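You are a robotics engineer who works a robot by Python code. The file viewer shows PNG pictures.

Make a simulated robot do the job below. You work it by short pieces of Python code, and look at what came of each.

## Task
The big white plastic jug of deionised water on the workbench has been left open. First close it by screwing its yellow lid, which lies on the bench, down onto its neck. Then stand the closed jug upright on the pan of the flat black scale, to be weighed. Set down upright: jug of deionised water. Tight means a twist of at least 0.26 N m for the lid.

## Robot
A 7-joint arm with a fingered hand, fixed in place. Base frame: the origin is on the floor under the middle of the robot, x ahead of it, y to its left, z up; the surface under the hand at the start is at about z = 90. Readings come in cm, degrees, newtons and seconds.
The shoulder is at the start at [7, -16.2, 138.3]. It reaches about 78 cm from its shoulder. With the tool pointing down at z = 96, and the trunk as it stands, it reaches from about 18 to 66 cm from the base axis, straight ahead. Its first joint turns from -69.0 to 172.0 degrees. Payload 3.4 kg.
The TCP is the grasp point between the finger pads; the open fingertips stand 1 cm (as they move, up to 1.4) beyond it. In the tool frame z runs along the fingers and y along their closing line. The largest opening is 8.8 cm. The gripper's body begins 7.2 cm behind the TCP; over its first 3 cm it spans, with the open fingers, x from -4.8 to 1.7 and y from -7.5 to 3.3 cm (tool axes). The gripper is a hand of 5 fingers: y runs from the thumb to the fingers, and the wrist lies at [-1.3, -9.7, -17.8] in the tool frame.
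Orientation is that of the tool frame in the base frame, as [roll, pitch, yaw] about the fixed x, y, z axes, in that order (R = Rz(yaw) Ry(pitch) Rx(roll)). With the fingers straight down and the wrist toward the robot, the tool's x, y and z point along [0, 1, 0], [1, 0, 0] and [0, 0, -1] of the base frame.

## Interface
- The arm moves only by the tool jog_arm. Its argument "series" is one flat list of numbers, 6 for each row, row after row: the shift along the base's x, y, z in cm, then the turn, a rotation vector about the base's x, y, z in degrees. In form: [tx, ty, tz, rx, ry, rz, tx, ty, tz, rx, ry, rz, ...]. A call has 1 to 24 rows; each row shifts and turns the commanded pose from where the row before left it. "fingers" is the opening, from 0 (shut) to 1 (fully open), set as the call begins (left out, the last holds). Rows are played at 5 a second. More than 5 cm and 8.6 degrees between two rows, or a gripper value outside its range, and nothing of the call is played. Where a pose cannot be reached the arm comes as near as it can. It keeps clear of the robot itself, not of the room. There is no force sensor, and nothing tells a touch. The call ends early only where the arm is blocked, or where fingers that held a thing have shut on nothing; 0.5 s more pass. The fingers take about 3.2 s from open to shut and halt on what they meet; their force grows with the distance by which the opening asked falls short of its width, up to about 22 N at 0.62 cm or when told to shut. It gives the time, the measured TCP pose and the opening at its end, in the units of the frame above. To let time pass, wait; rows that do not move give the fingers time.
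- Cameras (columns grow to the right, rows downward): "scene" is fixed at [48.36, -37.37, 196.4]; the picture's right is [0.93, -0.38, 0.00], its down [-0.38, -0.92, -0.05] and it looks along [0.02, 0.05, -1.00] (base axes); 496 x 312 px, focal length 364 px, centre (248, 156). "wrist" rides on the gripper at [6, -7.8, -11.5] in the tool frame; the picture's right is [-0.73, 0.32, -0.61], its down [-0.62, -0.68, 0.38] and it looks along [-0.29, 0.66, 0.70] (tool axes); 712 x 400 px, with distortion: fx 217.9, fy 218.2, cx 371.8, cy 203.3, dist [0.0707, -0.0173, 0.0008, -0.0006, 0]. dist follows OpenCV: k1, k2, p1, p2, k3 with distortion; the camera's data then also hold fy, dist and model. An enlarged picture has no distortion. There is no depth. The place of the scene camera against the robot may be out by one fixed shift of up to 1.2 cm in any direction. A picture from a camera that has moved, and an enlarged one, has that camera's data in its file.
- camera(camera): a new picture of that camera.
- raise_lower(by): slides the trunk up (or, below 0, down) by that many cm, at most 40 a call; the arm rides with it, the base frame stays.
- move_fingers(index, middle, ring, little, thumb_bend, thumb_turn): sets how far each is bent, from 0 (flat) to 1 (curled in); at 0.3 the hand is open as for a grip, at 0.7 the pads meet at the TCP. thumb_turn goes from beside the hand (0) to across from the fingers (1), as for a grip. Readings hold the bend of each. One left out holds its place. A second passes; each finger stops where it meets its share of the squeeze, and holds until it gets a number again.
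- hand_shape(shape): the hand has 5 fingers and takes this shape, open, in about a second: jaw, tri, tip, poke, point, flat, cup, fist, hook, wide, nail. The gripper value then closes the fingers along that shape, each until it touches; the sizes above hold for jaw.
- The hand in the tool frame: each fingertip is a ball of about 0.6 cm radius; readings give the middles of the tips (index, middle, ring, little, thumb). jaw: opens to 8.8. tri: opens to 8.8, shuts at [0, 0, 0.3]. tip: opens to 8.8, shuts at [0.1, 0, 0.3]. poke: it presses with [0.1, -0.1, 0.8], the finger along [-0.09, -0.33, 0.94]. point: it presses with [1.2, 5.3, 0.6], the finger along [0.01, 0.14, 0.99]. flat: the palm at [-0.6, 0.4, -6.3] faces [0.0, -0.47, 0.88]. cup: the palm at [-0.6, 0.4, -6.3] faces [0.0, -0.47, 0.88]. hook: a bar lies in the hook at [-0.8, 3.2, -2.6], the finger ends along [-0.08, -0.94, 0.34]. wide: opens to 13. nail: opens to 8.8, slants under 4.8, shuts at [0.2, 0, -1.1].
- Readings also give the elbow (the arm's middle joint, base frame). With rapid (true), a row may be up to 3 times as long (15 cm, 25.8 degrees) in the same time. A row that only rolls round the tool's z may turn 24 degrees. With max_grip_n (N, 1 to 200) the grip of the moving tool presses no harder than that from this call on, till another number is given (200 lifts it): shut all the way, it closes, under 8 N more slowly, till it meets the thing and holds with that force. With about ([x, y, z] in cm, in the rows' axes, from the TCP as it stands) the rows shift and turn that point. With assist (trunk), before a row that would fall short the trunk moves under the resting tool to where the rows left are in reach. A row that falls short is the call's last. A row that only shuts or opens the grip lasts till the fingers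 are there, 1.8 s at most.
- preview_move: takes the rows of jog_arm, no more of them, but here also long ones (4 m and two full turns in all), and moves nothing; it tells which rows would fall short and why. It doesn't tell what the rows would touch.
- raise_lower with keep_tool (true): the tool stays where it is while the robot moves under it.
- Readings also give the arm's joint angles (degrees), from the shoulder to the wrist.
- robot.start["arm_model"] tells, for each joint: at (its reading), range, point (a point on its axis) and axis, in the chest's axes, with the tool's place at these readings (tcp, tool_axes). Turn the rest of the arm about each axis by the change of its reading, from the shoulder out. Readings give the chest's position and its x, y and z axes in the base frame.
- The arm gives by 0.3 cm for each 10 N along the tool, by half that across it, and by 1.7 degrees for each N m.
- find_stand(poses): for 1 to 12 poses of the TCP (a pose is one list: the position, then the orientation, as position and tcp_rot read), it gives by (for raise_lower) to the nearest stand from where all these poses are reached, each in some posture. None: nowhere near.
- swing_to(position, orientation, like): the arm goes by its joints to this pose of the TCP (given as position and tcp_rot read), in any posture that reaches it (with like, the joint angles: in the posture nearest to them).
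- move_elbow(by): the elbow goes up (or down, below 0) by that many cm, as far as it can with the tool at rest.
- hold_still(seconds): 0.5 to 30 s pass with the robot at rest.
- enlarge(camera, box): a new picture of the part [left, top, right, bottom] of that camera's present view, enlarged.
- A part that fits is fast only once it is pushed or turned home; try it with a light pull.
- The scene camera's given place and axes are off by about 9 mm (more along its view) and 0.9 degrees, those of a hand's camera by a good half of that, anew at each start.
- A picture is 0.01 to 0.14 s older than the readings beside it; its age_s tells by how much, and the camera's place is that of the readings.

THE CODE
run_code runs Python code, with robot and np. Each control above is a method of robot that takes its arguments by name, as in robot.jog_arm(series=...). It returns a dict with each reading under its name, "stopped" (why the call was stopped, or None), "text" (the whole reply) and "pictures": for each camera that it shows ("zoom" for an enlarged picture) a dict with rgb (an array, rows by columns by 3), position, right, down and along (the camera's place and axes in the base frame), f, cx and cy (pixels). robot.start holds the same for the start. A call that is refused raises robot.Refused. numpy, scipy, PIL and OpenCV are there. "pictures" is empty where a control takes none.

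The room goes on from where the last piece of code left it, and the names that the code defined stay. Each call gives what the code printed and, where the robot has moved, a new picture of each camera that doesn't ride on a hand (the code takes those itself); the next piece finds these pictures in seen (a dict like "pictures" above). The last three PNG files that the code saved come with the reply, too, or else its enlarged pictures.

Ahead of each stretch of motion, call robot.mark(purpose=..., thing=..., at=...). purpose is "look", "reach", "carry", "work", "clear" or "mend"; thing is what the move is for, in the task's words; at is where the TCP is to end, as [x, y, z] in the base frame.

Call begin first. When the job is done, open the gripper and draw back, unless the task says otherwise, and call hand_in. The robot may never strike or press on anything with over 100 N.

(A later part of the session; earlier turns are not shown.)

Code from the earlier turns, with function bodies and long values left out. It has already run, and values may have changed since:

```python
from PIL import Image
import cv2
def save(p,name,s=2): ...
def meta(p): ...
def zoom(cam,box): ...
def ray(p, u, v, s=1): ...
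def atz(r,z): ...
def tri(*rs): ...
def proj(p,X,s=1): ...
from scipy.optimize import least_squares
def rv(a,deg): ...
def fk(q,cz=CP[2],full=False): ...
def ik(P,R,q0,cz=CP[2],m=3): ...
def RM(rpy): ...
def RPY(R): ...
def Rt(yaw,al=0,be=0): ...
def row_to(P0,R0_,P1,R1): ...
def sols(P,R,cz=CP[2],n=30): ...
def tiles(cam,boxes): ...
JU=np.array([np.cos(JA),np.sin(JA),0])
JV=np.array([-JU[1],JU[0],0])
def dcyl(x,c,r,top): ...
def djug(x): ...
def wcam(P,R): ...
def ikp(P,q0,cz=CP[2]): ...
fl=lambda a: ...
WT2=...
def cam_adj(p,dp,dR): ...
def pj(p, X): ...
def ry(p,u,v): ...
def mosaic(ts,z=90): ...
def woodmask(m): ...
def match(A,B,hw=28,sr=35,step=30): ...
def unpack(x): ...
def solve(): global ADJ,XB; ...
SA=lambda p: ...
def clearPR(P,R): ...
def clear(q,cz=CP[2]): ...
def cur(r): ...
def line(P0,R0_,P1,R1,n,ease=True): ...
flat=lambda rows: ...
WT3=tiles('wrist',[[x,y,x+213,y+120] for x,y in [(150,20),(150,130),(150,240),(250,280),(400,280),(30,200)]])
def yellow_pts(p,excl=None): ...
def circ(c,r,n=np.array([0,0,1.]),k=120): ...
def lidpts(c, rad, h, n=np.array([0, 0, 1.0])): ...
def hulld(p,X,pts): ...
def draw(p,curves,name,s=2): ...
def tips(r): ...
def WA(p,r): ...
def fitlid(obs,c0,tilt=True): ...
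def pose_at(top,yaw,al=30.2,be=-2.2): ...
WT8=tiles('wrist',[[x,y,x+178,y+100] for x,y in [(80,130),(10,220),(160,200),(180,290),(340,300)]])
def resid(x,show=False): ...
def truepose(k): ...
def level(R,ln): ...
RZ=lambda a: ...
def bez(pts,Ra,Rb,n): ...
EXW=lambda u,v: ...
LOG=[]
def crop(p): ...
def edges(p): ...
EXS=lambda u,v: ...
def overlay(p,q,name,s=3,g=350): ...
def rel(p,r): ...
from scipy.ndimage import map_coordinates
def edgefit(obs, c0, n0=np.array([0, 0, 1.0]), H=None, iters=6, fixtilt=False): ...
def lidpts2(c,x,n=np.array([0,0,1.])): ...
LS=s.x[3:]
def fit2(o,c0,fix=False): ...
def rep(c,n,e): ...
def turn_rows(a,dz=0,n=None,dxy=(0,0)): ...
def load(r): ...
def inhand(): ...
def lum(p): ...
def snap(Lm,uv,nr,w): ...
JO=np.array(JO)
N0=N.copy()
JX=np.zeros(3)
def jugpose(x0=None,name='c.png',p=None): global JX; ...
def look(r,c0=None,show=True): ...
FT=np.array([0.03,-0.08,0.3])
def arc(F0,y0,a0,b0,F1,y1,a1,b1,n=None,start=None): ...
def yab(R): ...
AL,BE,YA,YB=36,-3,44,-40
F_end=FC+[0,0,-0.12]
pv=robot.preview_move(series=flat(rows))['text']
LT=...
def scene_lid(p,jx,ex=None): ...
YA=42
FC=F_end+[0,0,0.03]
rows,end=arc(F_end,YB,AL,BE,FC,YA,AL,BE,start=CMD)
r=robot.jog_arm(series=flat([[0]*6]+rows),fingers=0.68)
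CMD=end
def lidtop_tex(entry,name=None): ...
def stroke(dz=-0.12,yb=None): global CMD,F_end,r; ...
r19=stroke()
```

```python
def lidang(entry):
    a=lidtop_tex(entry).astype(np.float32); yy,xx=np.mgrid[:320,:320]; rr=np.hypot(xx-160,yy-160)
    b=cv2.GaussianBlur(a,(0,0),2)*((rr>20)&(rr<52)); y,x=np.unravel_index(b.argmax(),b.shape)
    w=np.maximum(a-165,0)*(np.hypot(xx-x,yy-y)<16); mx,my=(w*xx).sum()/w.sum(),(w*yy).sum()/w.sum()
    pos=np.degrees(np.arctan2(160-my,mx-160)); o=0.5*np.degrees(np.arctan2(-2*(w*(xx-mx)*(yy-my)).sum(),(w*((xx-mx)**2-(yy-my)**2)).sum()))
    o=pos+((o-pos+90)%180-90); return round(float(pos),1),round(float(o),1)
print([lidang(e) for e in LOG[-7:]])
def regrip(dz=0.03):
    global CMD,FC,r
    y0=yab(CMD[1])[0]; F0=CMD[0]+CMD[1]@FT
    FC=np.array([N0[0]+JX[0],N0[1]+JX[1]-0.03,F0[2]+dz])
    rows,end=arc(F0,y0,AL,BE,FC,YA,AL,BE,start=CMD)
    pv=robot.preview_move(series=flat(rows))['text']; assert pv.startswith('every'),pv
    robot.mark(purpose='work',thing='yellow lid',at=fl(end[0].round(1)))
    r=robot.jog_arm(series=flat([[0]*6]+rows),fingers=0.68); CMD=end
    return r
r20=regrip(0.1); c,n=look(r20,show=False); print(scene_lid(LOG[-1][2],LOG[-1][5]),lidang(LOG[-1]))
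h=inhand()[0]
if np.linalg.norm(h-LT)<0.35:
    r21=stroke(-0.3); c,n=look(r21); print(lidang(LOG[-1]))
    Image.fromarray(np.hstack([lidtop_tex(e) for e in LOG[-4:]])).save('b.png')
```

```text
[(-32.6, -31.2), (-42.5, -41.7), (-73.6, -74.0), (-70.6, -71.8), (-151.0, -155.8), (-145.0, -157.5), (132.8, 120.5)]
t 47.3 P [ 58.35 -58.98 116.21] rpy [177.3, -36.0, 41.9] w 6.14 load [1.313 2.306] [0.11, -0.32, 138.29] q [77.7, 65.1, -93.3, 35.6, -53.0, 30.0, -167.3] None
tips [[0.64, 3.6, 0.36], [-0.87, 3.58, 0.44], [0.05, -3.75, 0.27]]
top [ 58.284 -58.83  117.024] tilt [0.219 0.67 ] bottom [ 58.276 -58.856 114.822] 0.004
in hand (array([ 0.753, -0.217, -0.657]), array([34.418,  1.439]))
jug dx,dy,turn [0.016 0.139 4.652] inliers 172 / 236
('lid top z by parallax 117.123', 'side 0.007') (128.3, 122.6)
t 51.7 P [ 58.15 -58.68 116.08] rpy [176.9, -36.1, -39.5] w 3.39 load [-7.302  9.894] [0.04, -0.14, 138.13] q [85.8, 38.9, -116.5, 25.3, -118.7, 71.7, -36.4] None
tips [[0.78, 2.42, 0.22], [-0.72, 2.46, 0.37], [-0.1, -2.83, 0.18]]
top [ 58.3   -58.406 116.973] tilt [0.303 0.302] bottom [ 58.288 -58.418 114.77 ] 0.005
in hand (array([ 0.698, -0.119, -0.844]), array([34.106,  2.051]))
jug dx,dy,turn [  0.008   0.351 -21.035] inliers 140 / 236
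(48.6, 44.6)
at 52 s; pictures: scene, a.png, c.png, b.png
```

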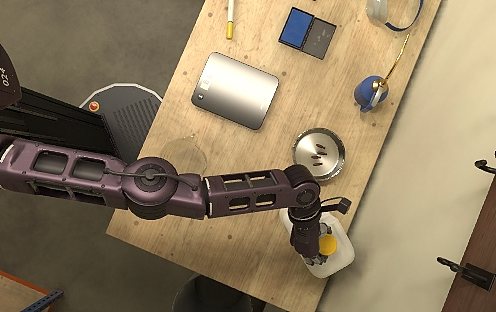

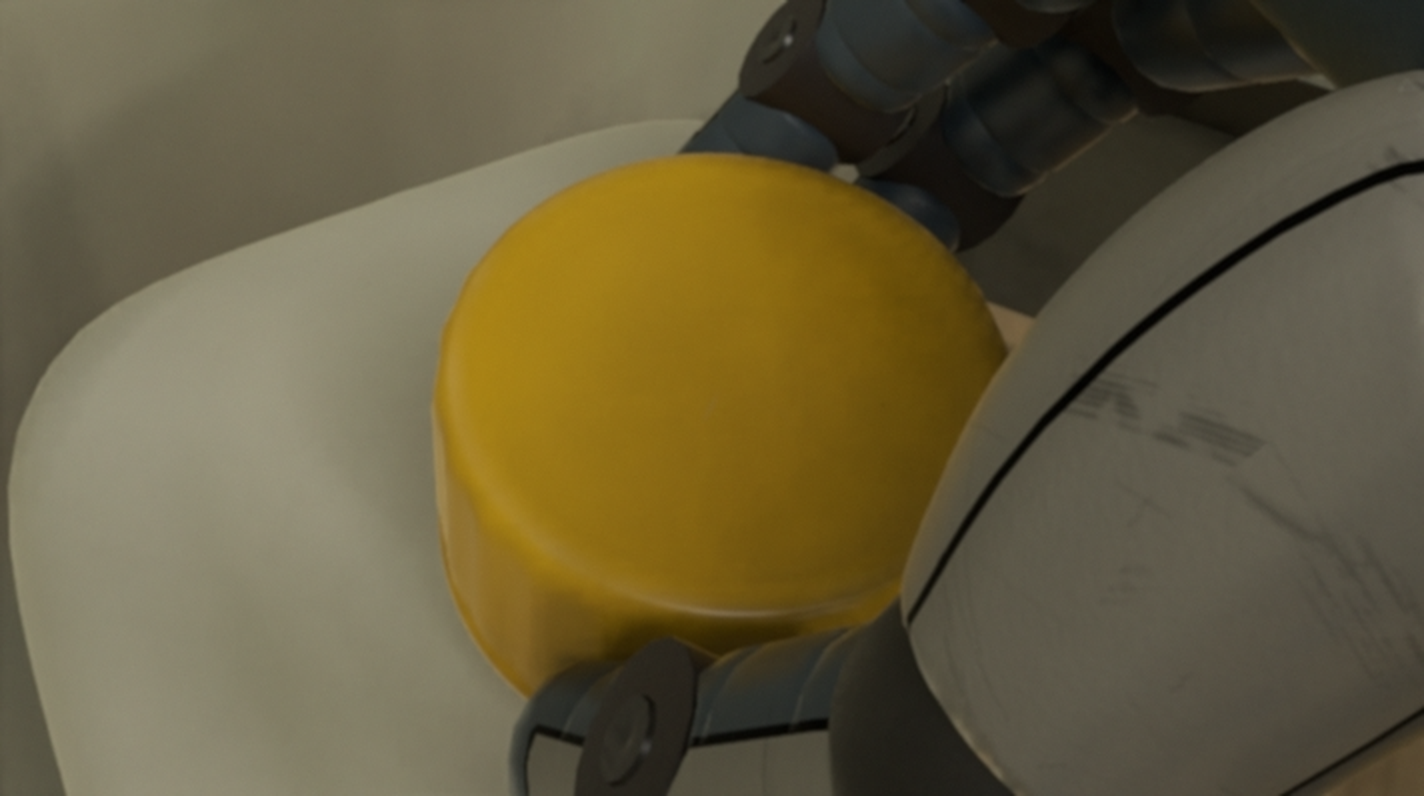

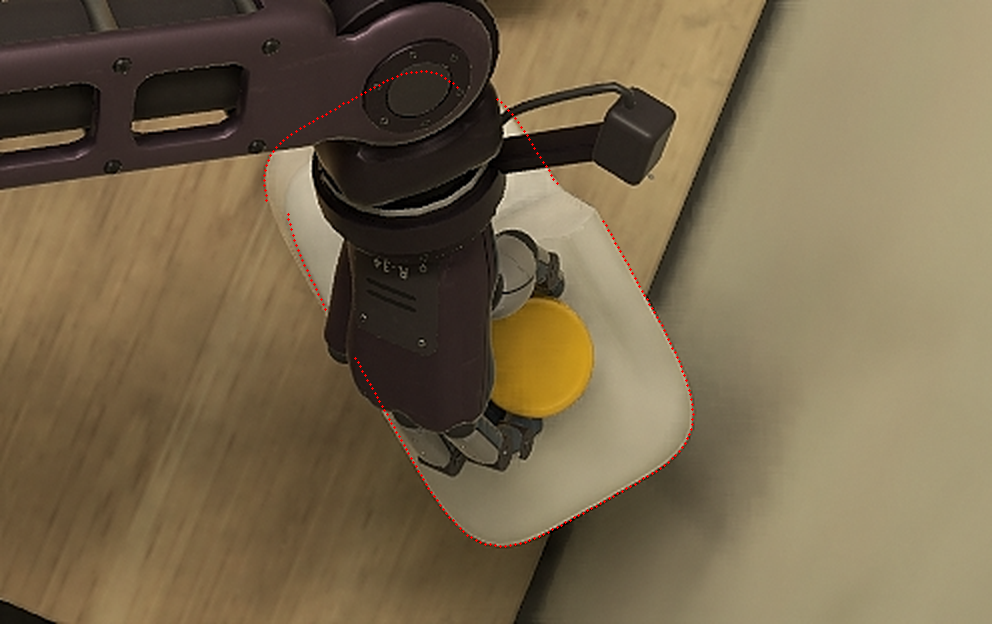

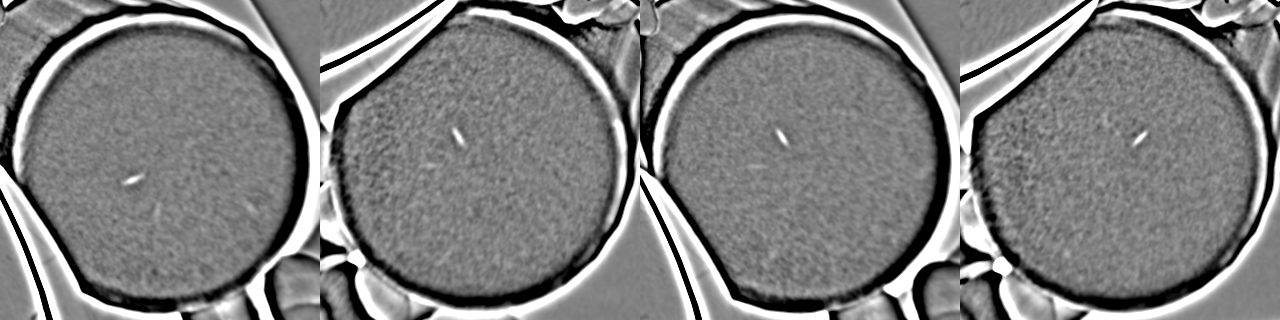

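```python
r22=regrip(0.24); c,n=look(r22); print(scene_lid(LOG[-1][2],LOG[-1][5]),lidang(LOG[-1]),CMD[0])
u=JO-N0; print('along',(u@JU).min(),(u@JU).max(),'across',(u@JV).min(),(u@JV).max())
print(cv2.minAreaRect(JO[:,:2].astype(np.float32)))
```

```text
t 55.5 P [ 58.29 -58.87 116.08] rpy [177.3, -36.0, 41.8] w 6.13 load [1.409 1.291] [0.15, -0.45, 138.4] q [78.5, 65.8, -95.5, 37.5, -53.0, 28.8, -165.8] None
tips [[0.85, 3.6, 0.38], [-0.84, 3.64, 0.35], [-0.05, -3.63, 0.35]]
top [ 58.235 -58.685 116.986] tilt [0.564 0.11 ] bottom [ 58.213 -58.69  114.783] 0.003
in hand (array([ 0.848, -0.091, -0.698]), array([34.339,  2.357]))
jug dx,dy,turn [  0.003   0.369 -20.853] inliers 127 / 236
('lid top z by parallax 117.128', 'side -0.042') (46.1, 47.4) [ 58.209 -58.813 116.108]
along -8.356088287393549 8.525930175045788 across -5.9285988466689865 5.9078743842834
((58.27656936645508, -58.8718376159668), (11.760379791259766, 16.880422592163086), 27.820133209228516)
at 55 s; pictures: scene, a.png, b.png, c.png
```

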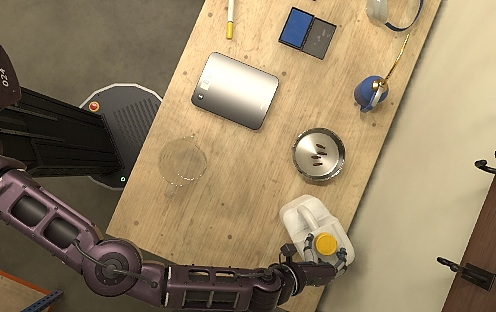

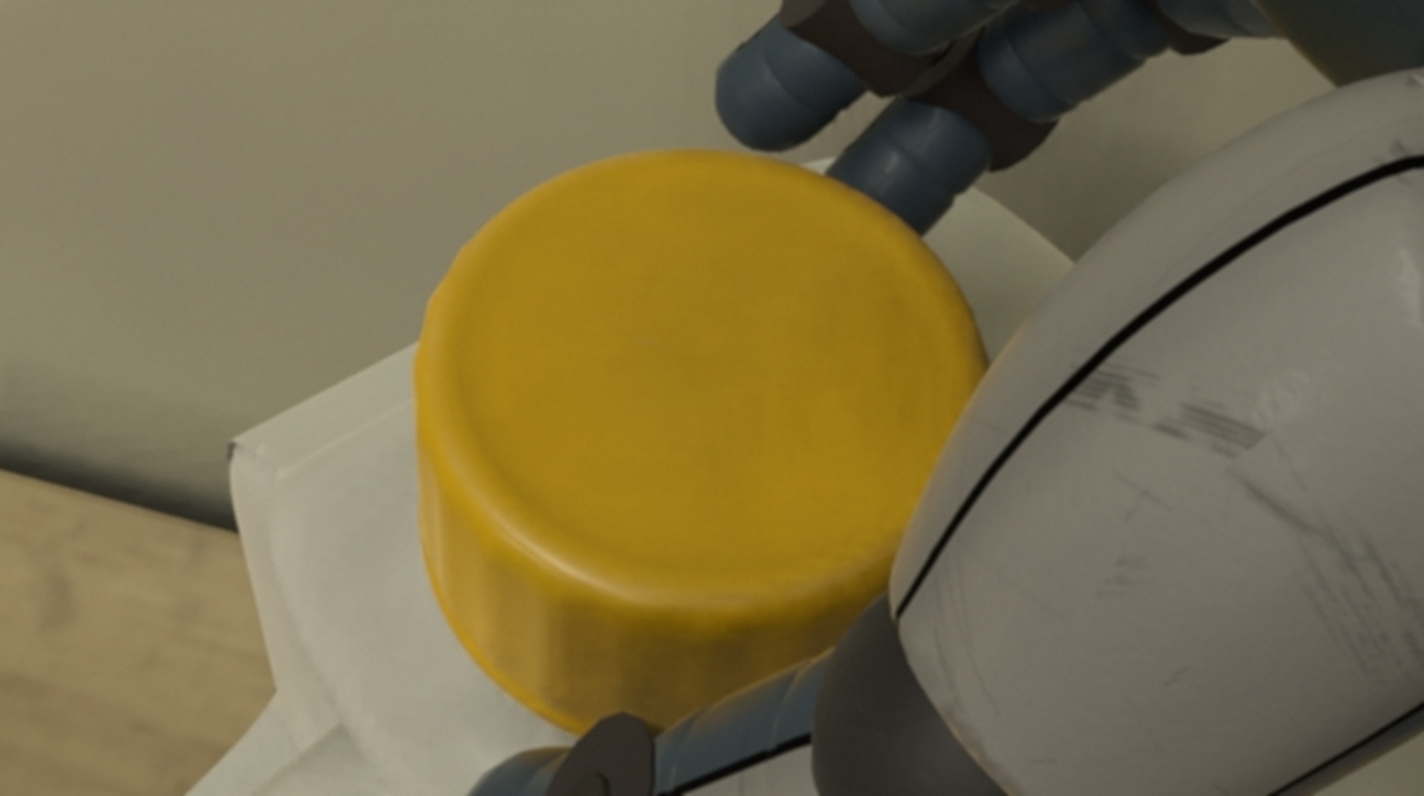

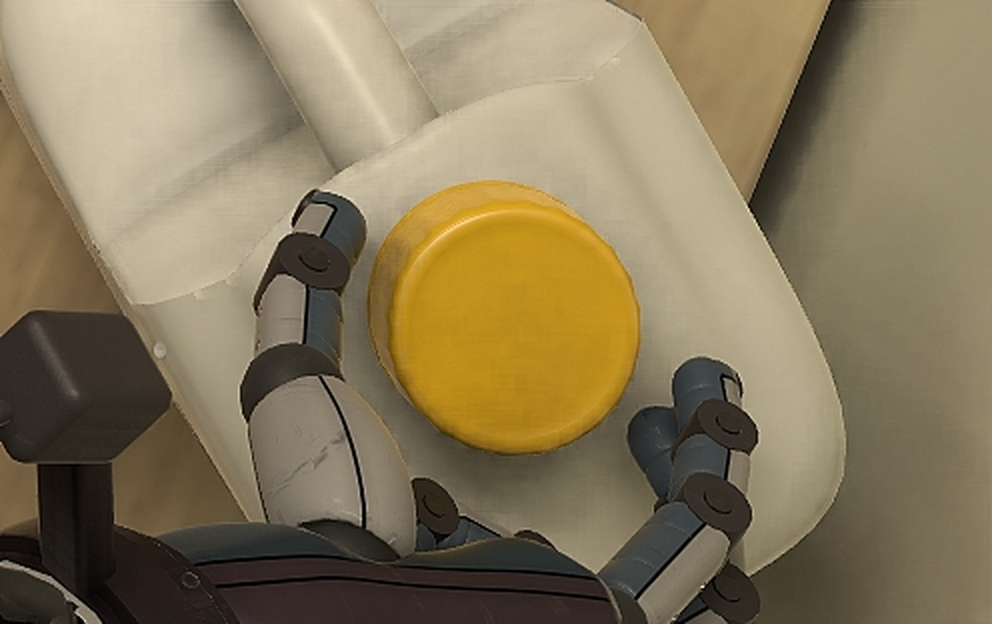

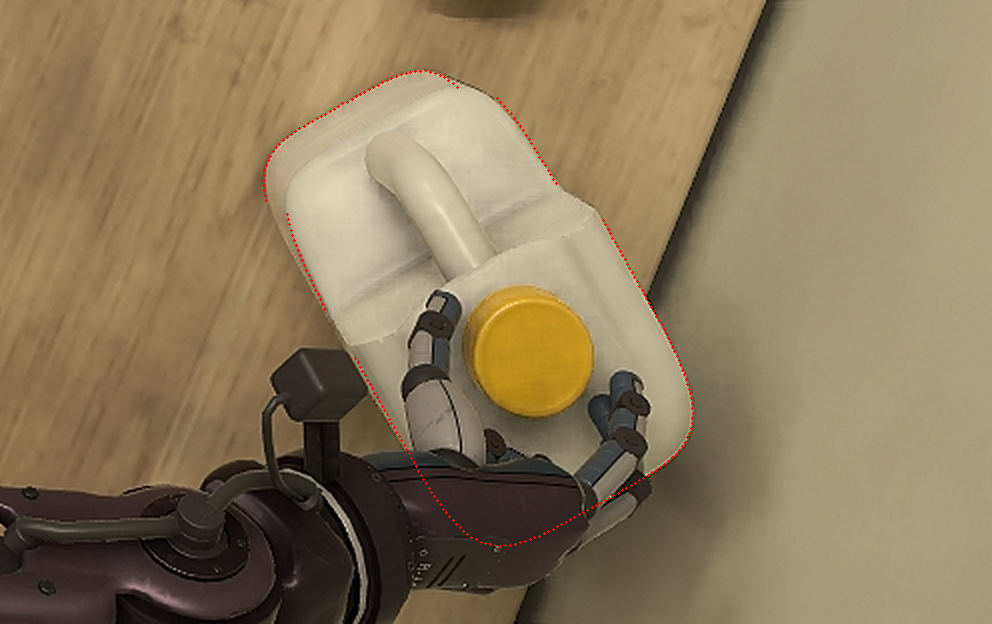

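```python
robot.mark(purpose='work',thing='yellow lid',at=[58.2,-58.7,115.5])
F1=FC+[0,0,-0.6]
rows,end=arc(FC,YA,AL,BE,F1,YA-2,AL,BE,n=3,start=CMD)
r=robot.jog_arm(series=flat([[0]*6]+rows),fingers=0); CMD=end; r23=r
c,n=look(r23,show=False); print(lidang(LOG[-1]),CMD[0])
ld=load(r23)
if 8<(ld[1]-ld[0])/2<35 and r['stopped'] is None:
    F2=F1+[0,0,-0.1]
    rows,end=arc(F1,YA-2,AL,BE,F2,20,AL,BE,n=6,start=CMD)
    r=robot.jog_arm(series=flat(rows)); CMD=end; r24=r
    c,n=look(r24); print(lidang(LOG[-1]),CMD[0])
Image.fromarray(np.hstack([lidtop_tex(e) for e in LOG[-4:]])).save('b.png')
```

```text
t 57.9 P [ 58.22 -58.86 115.82] rpy [176.9, -36.2, 40.3] w 3.66 load [-4.476  8.258] [0.04, -0.41, 138.34] q [79.4, 66.7, -98.1, 40.3, -55.8, 26.0, -160.4] None
tips [[0.88, 2.52, 0.32], [-0.72, 2.45, 0.38], [0.11, -2.77, 0.17]]
top [ 58.261 -58.716 116.991] tilt [0.131 0.4  ] bottom [ 58.256 -58.731 114.788] 0.003
in hand (array([ 0.96 , -0.019, -0.82 ]), array([34.068,  1.878]))
jug dx,dy,turn [  0.      0.365 -20.876] inliers 131 / 236
(44.3, 43.9) [ 58.202 -58.809 115.508]
at 58 s; pictures: scene, b.png
```

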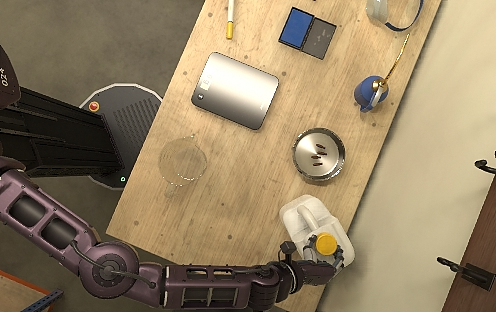

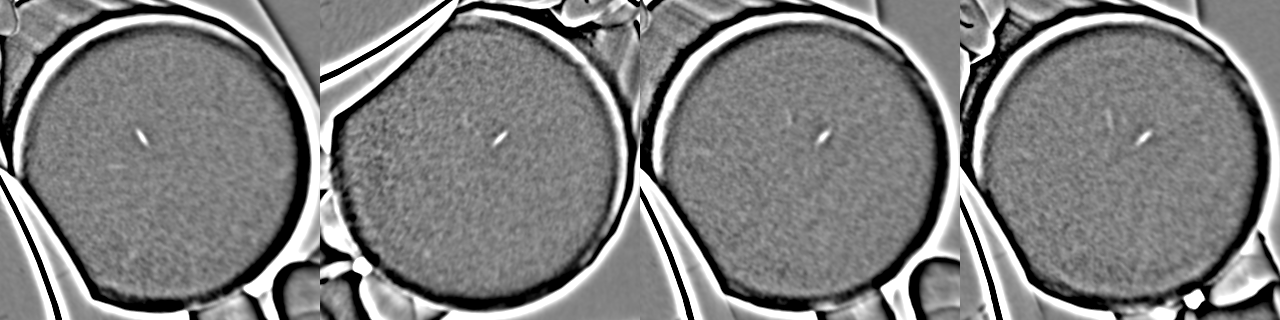

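```python
F2=F1+[0,0,-0.45]; F3=F2+[0,0,-0.05]
rows1,e1=arc(F1,YA-2,AL,BE,F2,36,AL,BE,n=2,start=CMD)
rows2,end=arc(F2,36,AL,BE,F3,20,AL,BE,n=5,start=e1)
robot.mark(purpose='work',thing='yellow lid',at=fl(end[0].round(1)))
r=robot.jog_arm(series=flat(rows1+rows2)); CMD=end; r24=r
c,n=look(r24); print(lidang(LOG[-1]),CMD[0])
Image.fromarray(np.hstack([lidtop_tex(e) for e in LOG[-4:]])).save('b.png')
```

```text
t 59.7 P [ 57.81 -58.59 115.89] rpy [177.2, -36.3, 20.8] w 3.65 load [-21.526  22.466] [-0.25, -0.1, 138.0] q [97.7, 68.2, -126.0, 58.7, -114.6, 23.0, -78.0] None
tips [[0.9, 2.59, 0.4], [-0.75, 2.69, 0.38], [-0.34, -2.54, 0.16]]
top [ 57.914 -58.564 116.996] tilt [ 0.185 -0.044] bottom [ 57.907 -58.562 114.793] 0.003
in hand (array([ 0.837,  0.119, -0.902]), array([34.281,  2.349]))
jug dx,dy,turn [ -0.405   0.381 -25.238] inliers 156 / 236
(33.1, 33.2) [ 58.148 -58.759 115.008]
at 60 s; pictures: scene, a.png, c.png, b.png
```

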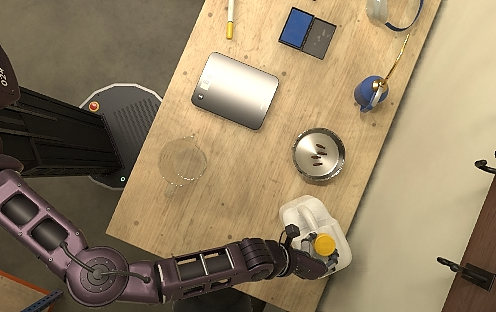

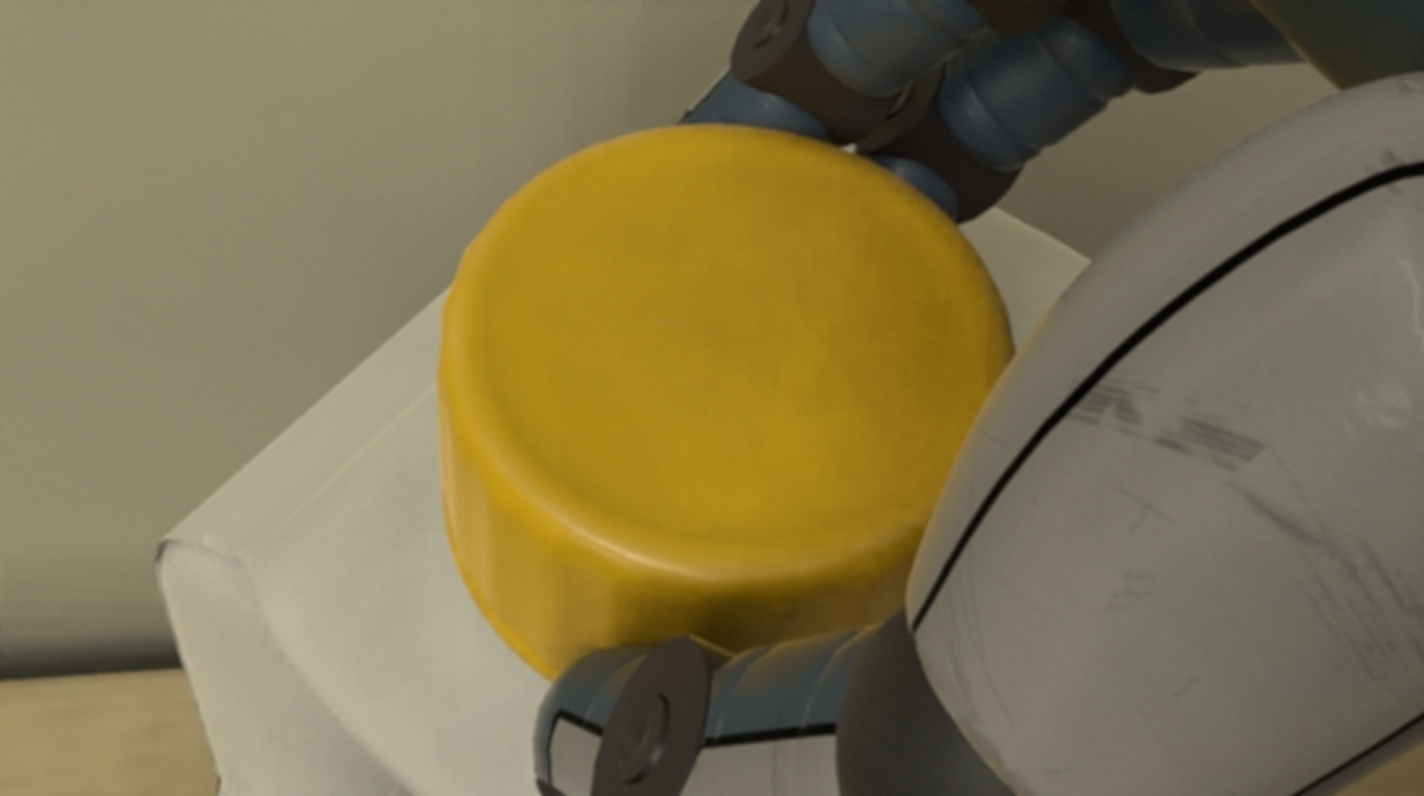

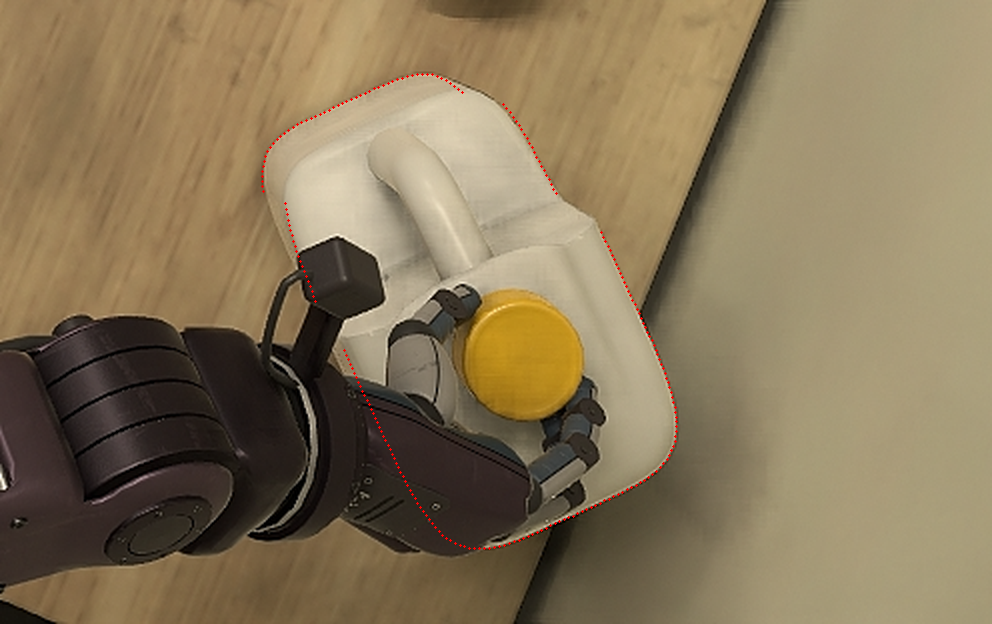

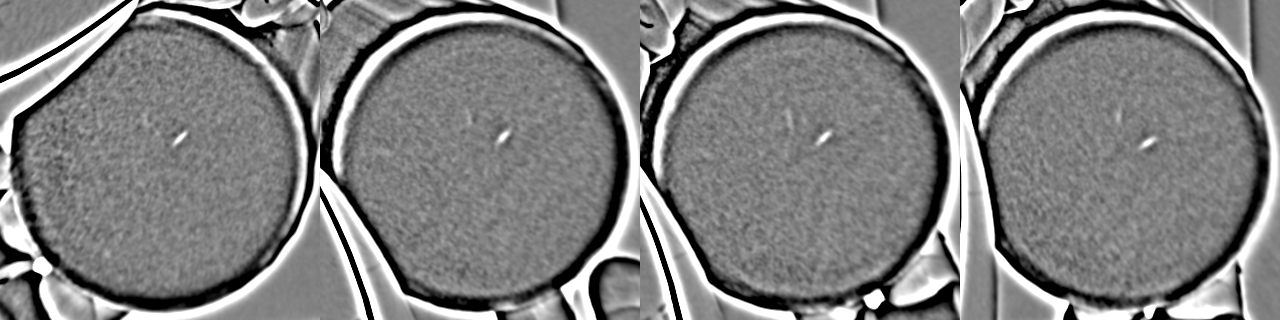

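```python
rows,end=arc(F3,20,AL,BE,F3,10,AL,BE,n=4,start=CMD)
robot.mark(purpose='work',thing='yellow lid',at=fl(end[0].round(1)))
r=robot.jog_arm(series=flat(rows)); CMD=end; r25=r
c,n=look(r25); print(lidang(LOG[-1]),CMD[0])
Image.fromarray(np.hstack([lidtop_tex(e) for e in LOG[-4:]])).save('b.png')
```

```text
t 61.0 P [ 57.77 -58.55 115.86] rpy [177.0, -36.1, 11.1] w 3.65 load [-24.959  20.979] [-0.28, -0.11, 138.0] q [97.1, 67.1, -123.8, 62.3, -128.1, 33.8, -59.0] None
tips [[0.9, 2.59, 0.4], [-0.6, 2.78, 0.43], [-0.34, -2.54, 0.16]]
top [ 57.832 -58.49  116.947] tilt [0.092 0.029] bottom [ 57.828 -58.491 114.744] 0.004
in hand (array([ 0.805,  0.116, -0.925]), array([34.195,  2.083]))
jug dx,dy,turn [ -0.42    0.379 -26.528] inliers 159 / 236
(25.1, 26.1) [ 58.128 -58.728 115.008]
at 61 s; pictures: scene, a.png, c.png, b.png
```

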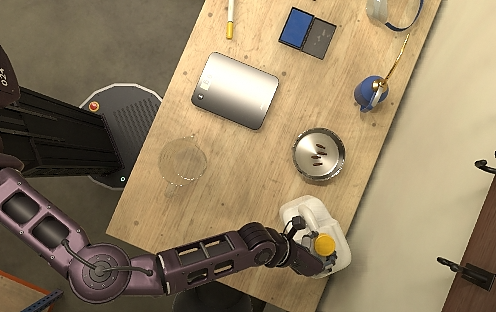

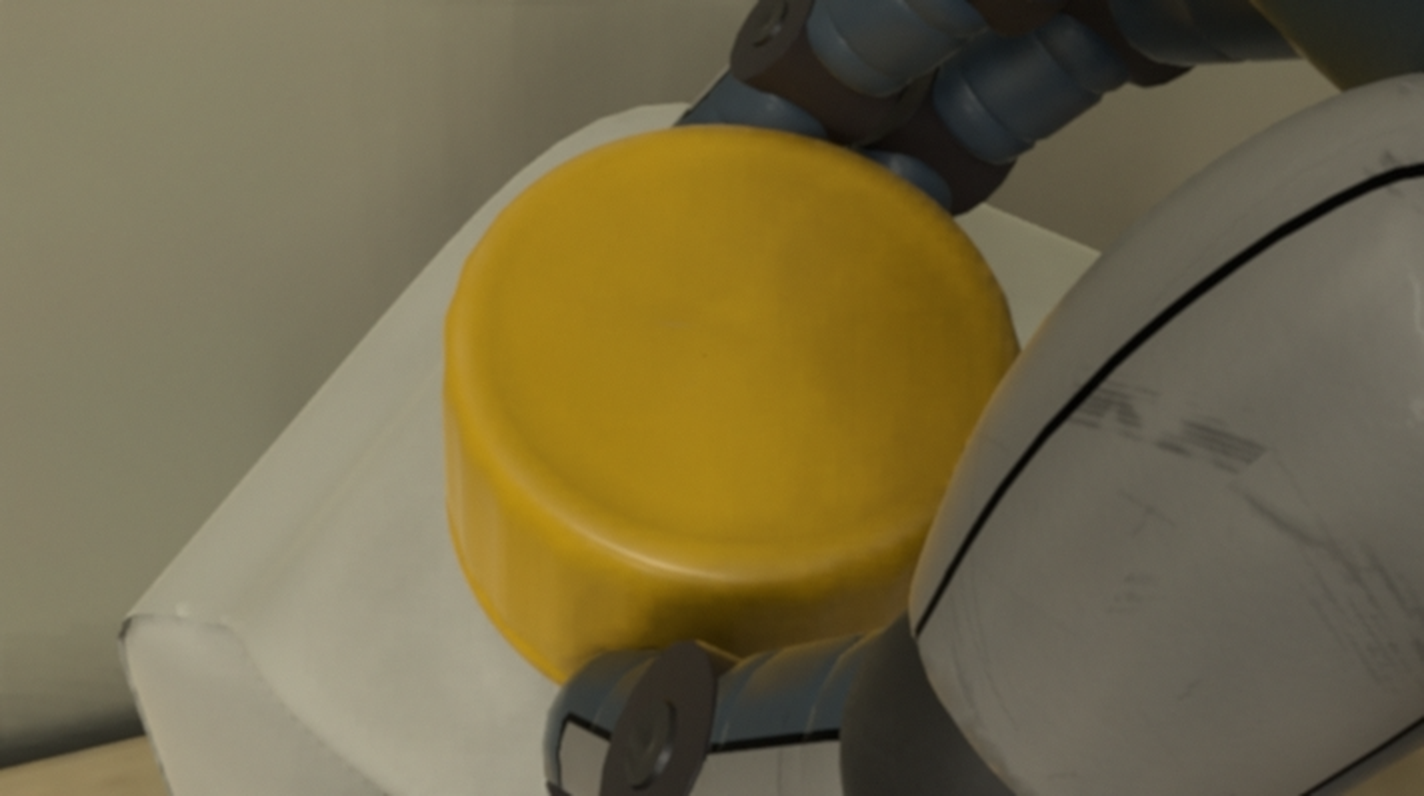

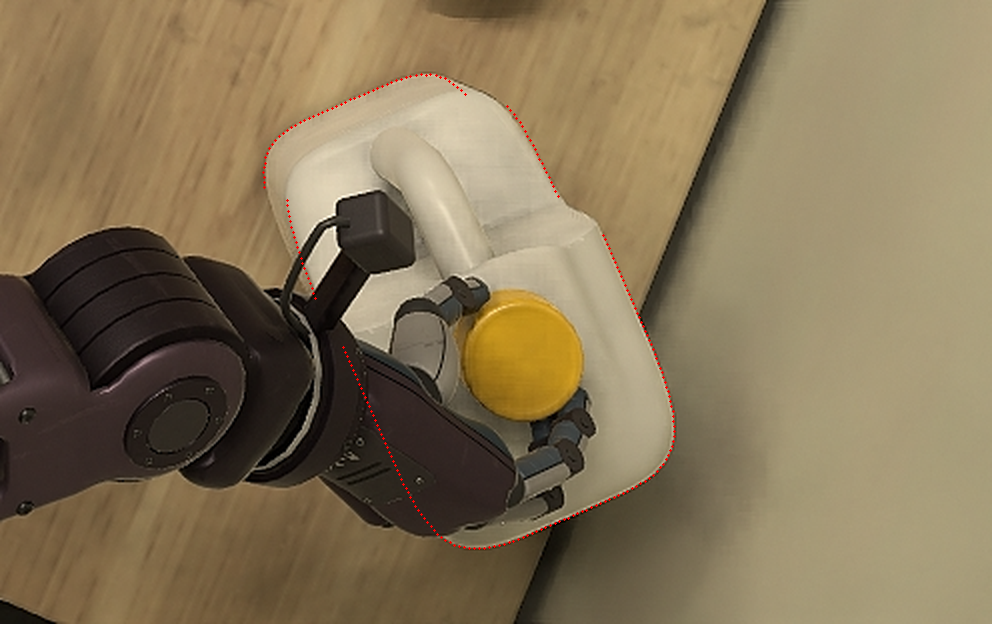

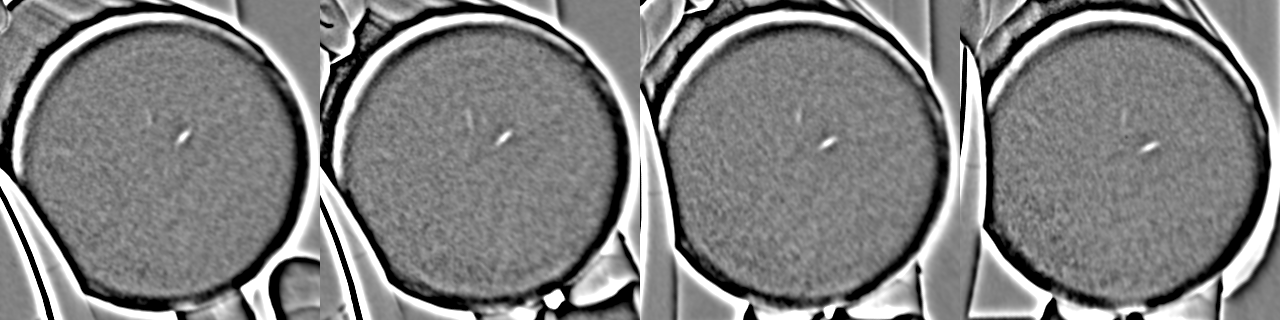

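```python
rows,end=arc(F3,10,AL,BE,F3,-6,AL,BE,n=5,start=CMD)
robot.mark(purpose='work',thing='yellow lid',at=fl(end[0].round(1)))
r=robot.jog_arm(series=flat(rows)); CMD=end; r26=r
c,n=look(r26); print(lidang(LOG[-1]),CMD[0])
Image.fromarray(np.hstack([lidtop_tex(e) for e in LOG[-4:]])).save('b.png')
```

```text
t 62.3 P [ 57.99 -58.44 115.83] rpy [177.2, -36.4, -5.6] w 3.65 load [-19.24   20.126] [-0.08, -0.09, 138.01] q [95.4, 61.9, -122.0, 61.6, -132.1, 50.0, -42.7] None
tips [[0.93, 2.57, 0.4], [-0.62, 2.59, 0.37], [0.01, -2.71, 0.16]]
top [ 58.108 -58.629 117.005] tilt [ 0.445 -0.036] bottom [ 58.09  -58.627 114.802] 0.004
in hand (array([ 1.013,  0.038, -0.91 ]), array([34.379,  2.178]))
jug dx,dy,turn [ -0.156   0.443 -48.012] inliers 146 / 236
(3.0, 2.1) [ 58.108 -58.672 115.008]
at 62 s; pictures: scene, a.png, c.png, b.png
```

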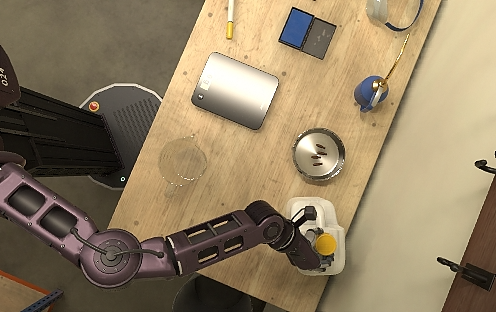

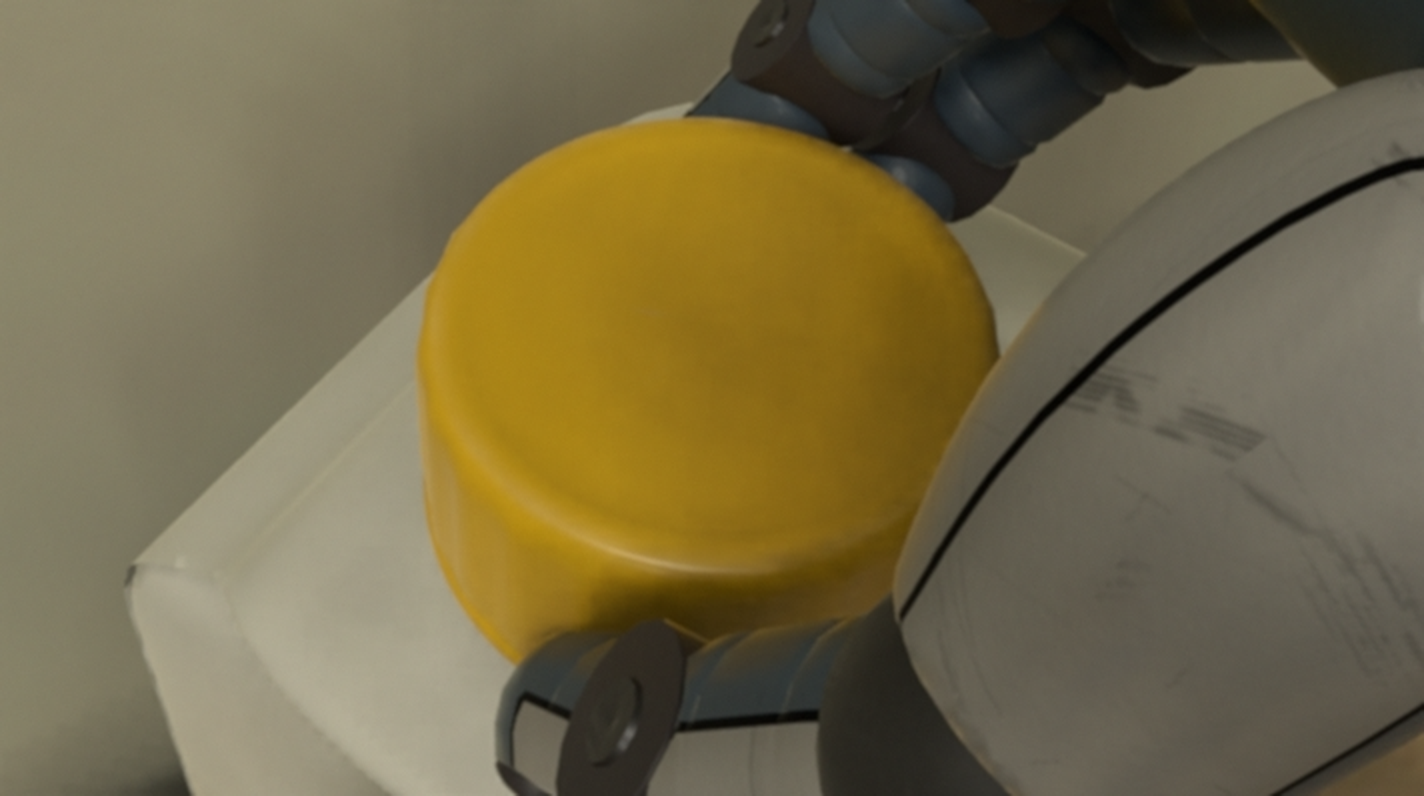

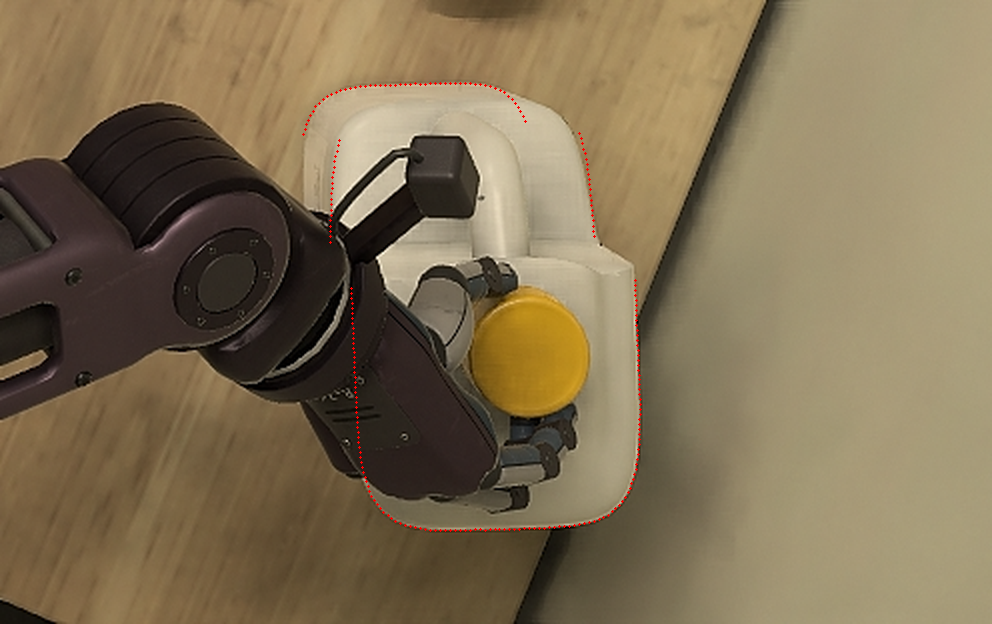

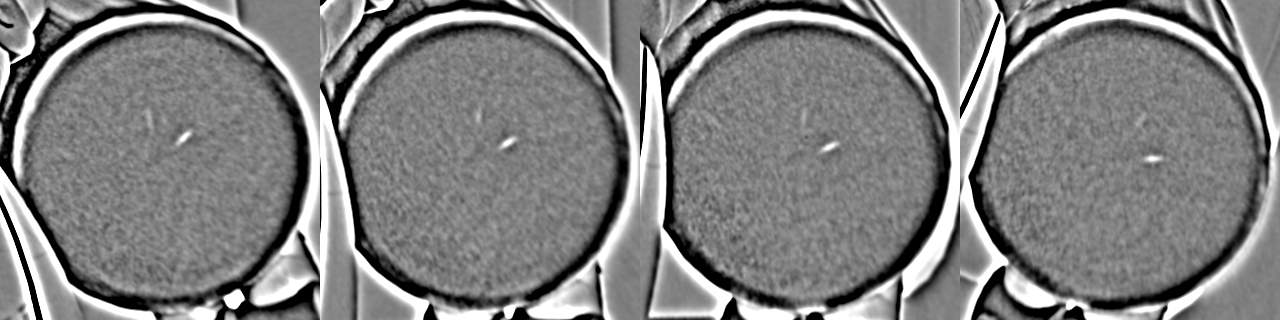

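```python
zs2=zoom('scene',[180,45,290,140]); save(zs2,'a.png',3)
# height of the pan: warp the wrist views and the scene view to planes and compare the display and lettering
def ortho(p,z,x0,x1,y0,y1,res=0.03):
    gx=np.arange(x0,x1,res); gy=np.arange(y1,y0,-res); XX,YY=np.meshgrid(gx,gy)
    uv=pj(p,np.stack([XX.ravel(),YY.ravel(),np.full(XX.size,z)],1))[0]-.5
    return cv2.remap(p['rgb'],uv[:,0].reshape(XX.shape).astype(np.float32),uv[:,1].reshape(XX.shape).astype(np.float32),cv2.INTER_CUBIC)
def hp(a):
    g=a.astype(np.float32).mean(2); return cv2.GaussianBlur(g,(0,0),3)-cv2.GaussianBlur(g,(0,0),15)
X=atz(ry(SA(zs2),1027/3,568/3),91.7); print(X)
for k,ts in (('W2',WT2),('W3',WT3),('W8',WT8)):
    for t in ts:
        p=cam_adj(t,*ADJ[k]); uv=pj(p,X)[0][0]
        if 60<uv[0]<650 and 50<uv[1]<350:
            zz=np.arange(90.5,93.5,0.1); b=(X[0]-2,X[0]+2,X[1]-2,X[1]+2)
            sc=[np.corrcoef(hp(ortho(p,z,*b))[15:-35,15:-35].ravel(),hp(ortho(SA(zs2),z,*b))[15:-35,15:-35].ravel())[0,1] for z in zz]
            print(k,zz[np.argmax(sc)],max(sc))
a=ortho(SA(zs2),91.7,36,72,-32,2); 
for x in range(40,72,5): cv2.line(a,(int((x-36)/.03),0),(int((x-36)/.03),2000),(0,0,255),1); cv2.putText(a,str(x),(int((x-36)/.03),20),0,.7,(0,0,255),2)
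for y in range(-30,2,5): cv2.line(a,(0,int((2-y)/.03)),(2000,int((2-y)/.03)),(0,0,255),1); cv2.putText(a,str(y),(0,int((2-y)/.03)),0,.7,(0,0,255),2)
Image.fromarray(a).save('b.png')
```

```text
[ 60.278 -20.842  91.7  ]
W2 91.79999999999993 0.8001191887969169
W3 91.79999999999993 0.7817636511706291
W8 91.79999999999993 0.80048906862913
at 62 s; pictures: a.png, b.png
```

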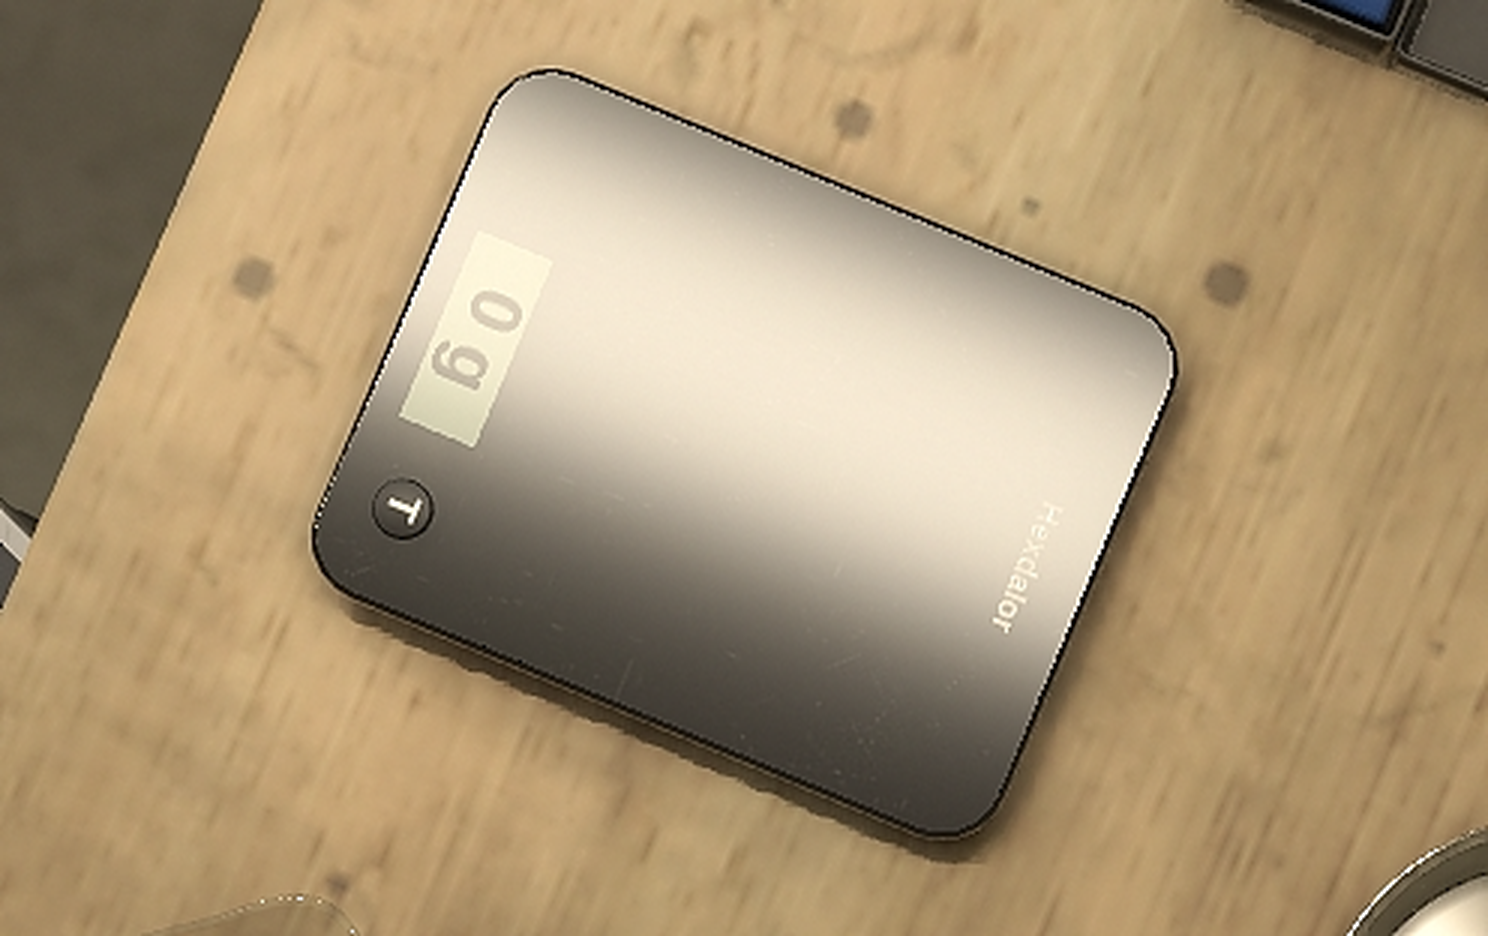

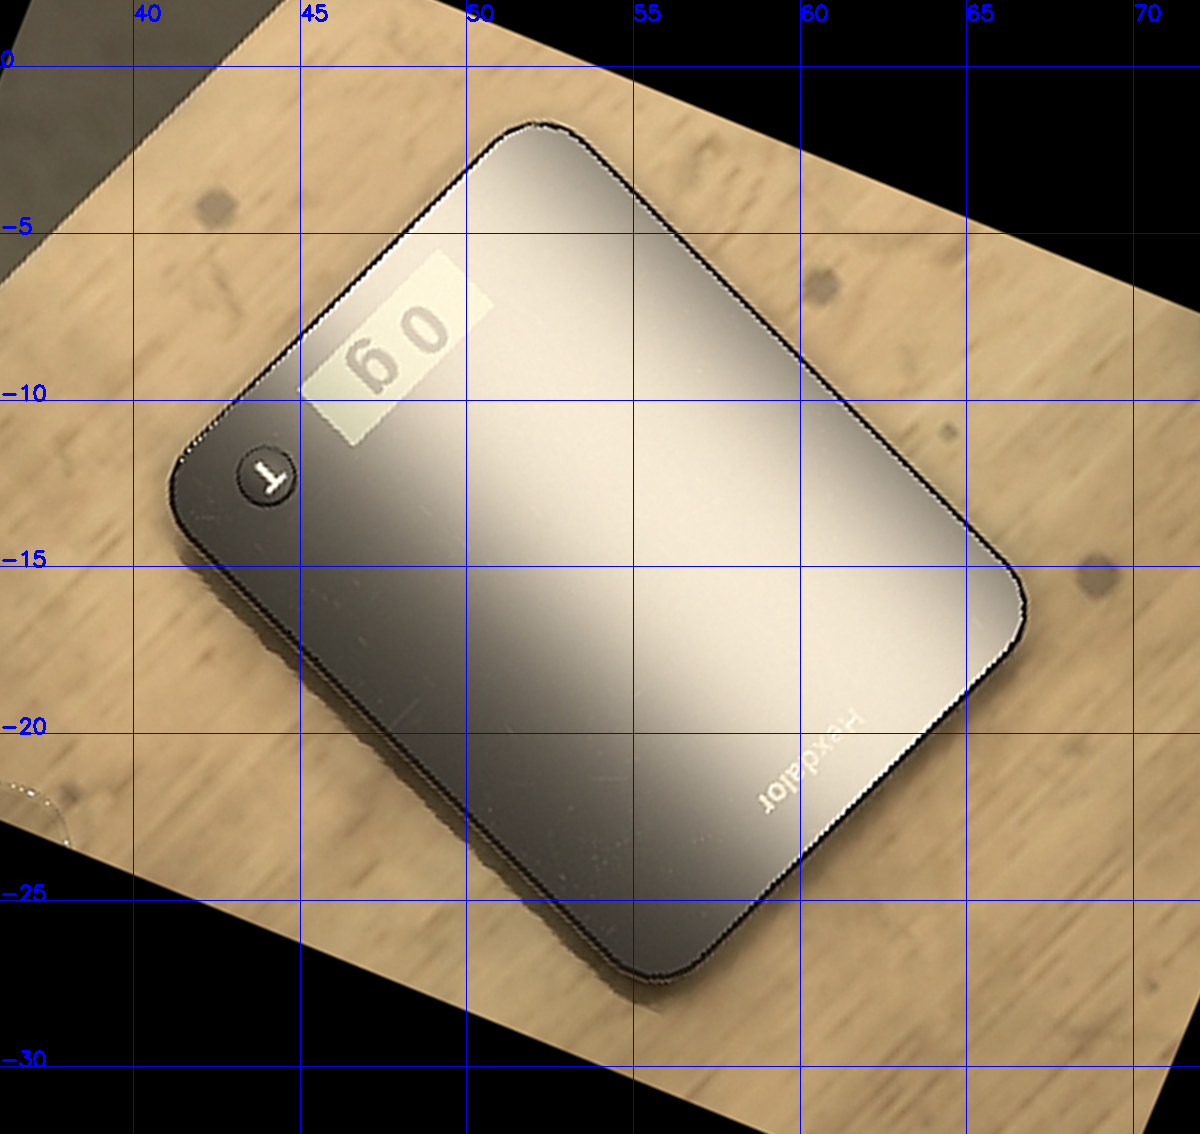

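```python
PANC=np.array([55.15,-15.75,91.8])
F4=F3+[-0.15,0.1,3.1]
rows,end=arc(F3,-6,AL,BE,F4,-6,AL,BE,n=6,start=CMD)
Rs=Rt(59,AL,BE); Fs=np.array([PANC[0],PANC[1],F4[2]+1.85-0.5])
pv=robot.preview_move(series=flat(rows+[row_to(end[0],end[1],np.array([53,-38,123]),Rt(26,AL,BE)),row_to(np.array([53,-38,123]),Rt(26,AL,BE),Fs-Rs@FT,Rs),[0,0,-2,0,0,0]]))['text']; print(pv[:200])
if pv.startswith('every'):
    robot.mark(purpose='carry',thing='jug of deionised water',at=[55.1,-15.9,117.8])
    r=robot.jog_arm(series=flat(rows)); CMD=end; r27=r
    c,n=look(r27); print(lidang(LOG[-1]),CMD[0])
    save(robot.camera(camera='wrist')['pictures']['wrist'],'b.png',2)
```

```text
every row is in reach
fingertips at the last pose, as now bent (base frame): [[57.7, -16.5, 117.7], [57.1, -17.7, 116.9], [51.9, -19.8, 120.6], [51.3, -20.7, 120.3], [52.9, -14.4, 117.1]]
t 64.2 P [ 57.99 -58.61 118.08] rpy [177.4, -35.7, -6.5] w 3.33 load [ 20.041 -20.872] [0.32, -0.55, 137.94] q [99.6, 63.8, -121.0, 65.4, -131.7, 55.1, -45.3] None
tips [[0.78, 2.49, 0.46], [-0.84, 2.48, 0.35], [-0.18, -2.8, 0.11]]
top [ 58.058 -58.354 118.702] tilt [0.867 1.108] bottom [ 58.024 -58.397 116.5  ] 0.004
in hand (array([ 0.655, -0.066, -0.654]), array([34.425,  0.202]))
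jug dx,dy,turn [ -0.169  -0.313 -49.89 ] inliers 85 / 236
(-0.3, 0.2) [ 57.958 -58.572 118.108]
at 64 s; pictures: scene, a.png, c.png, b.png
```

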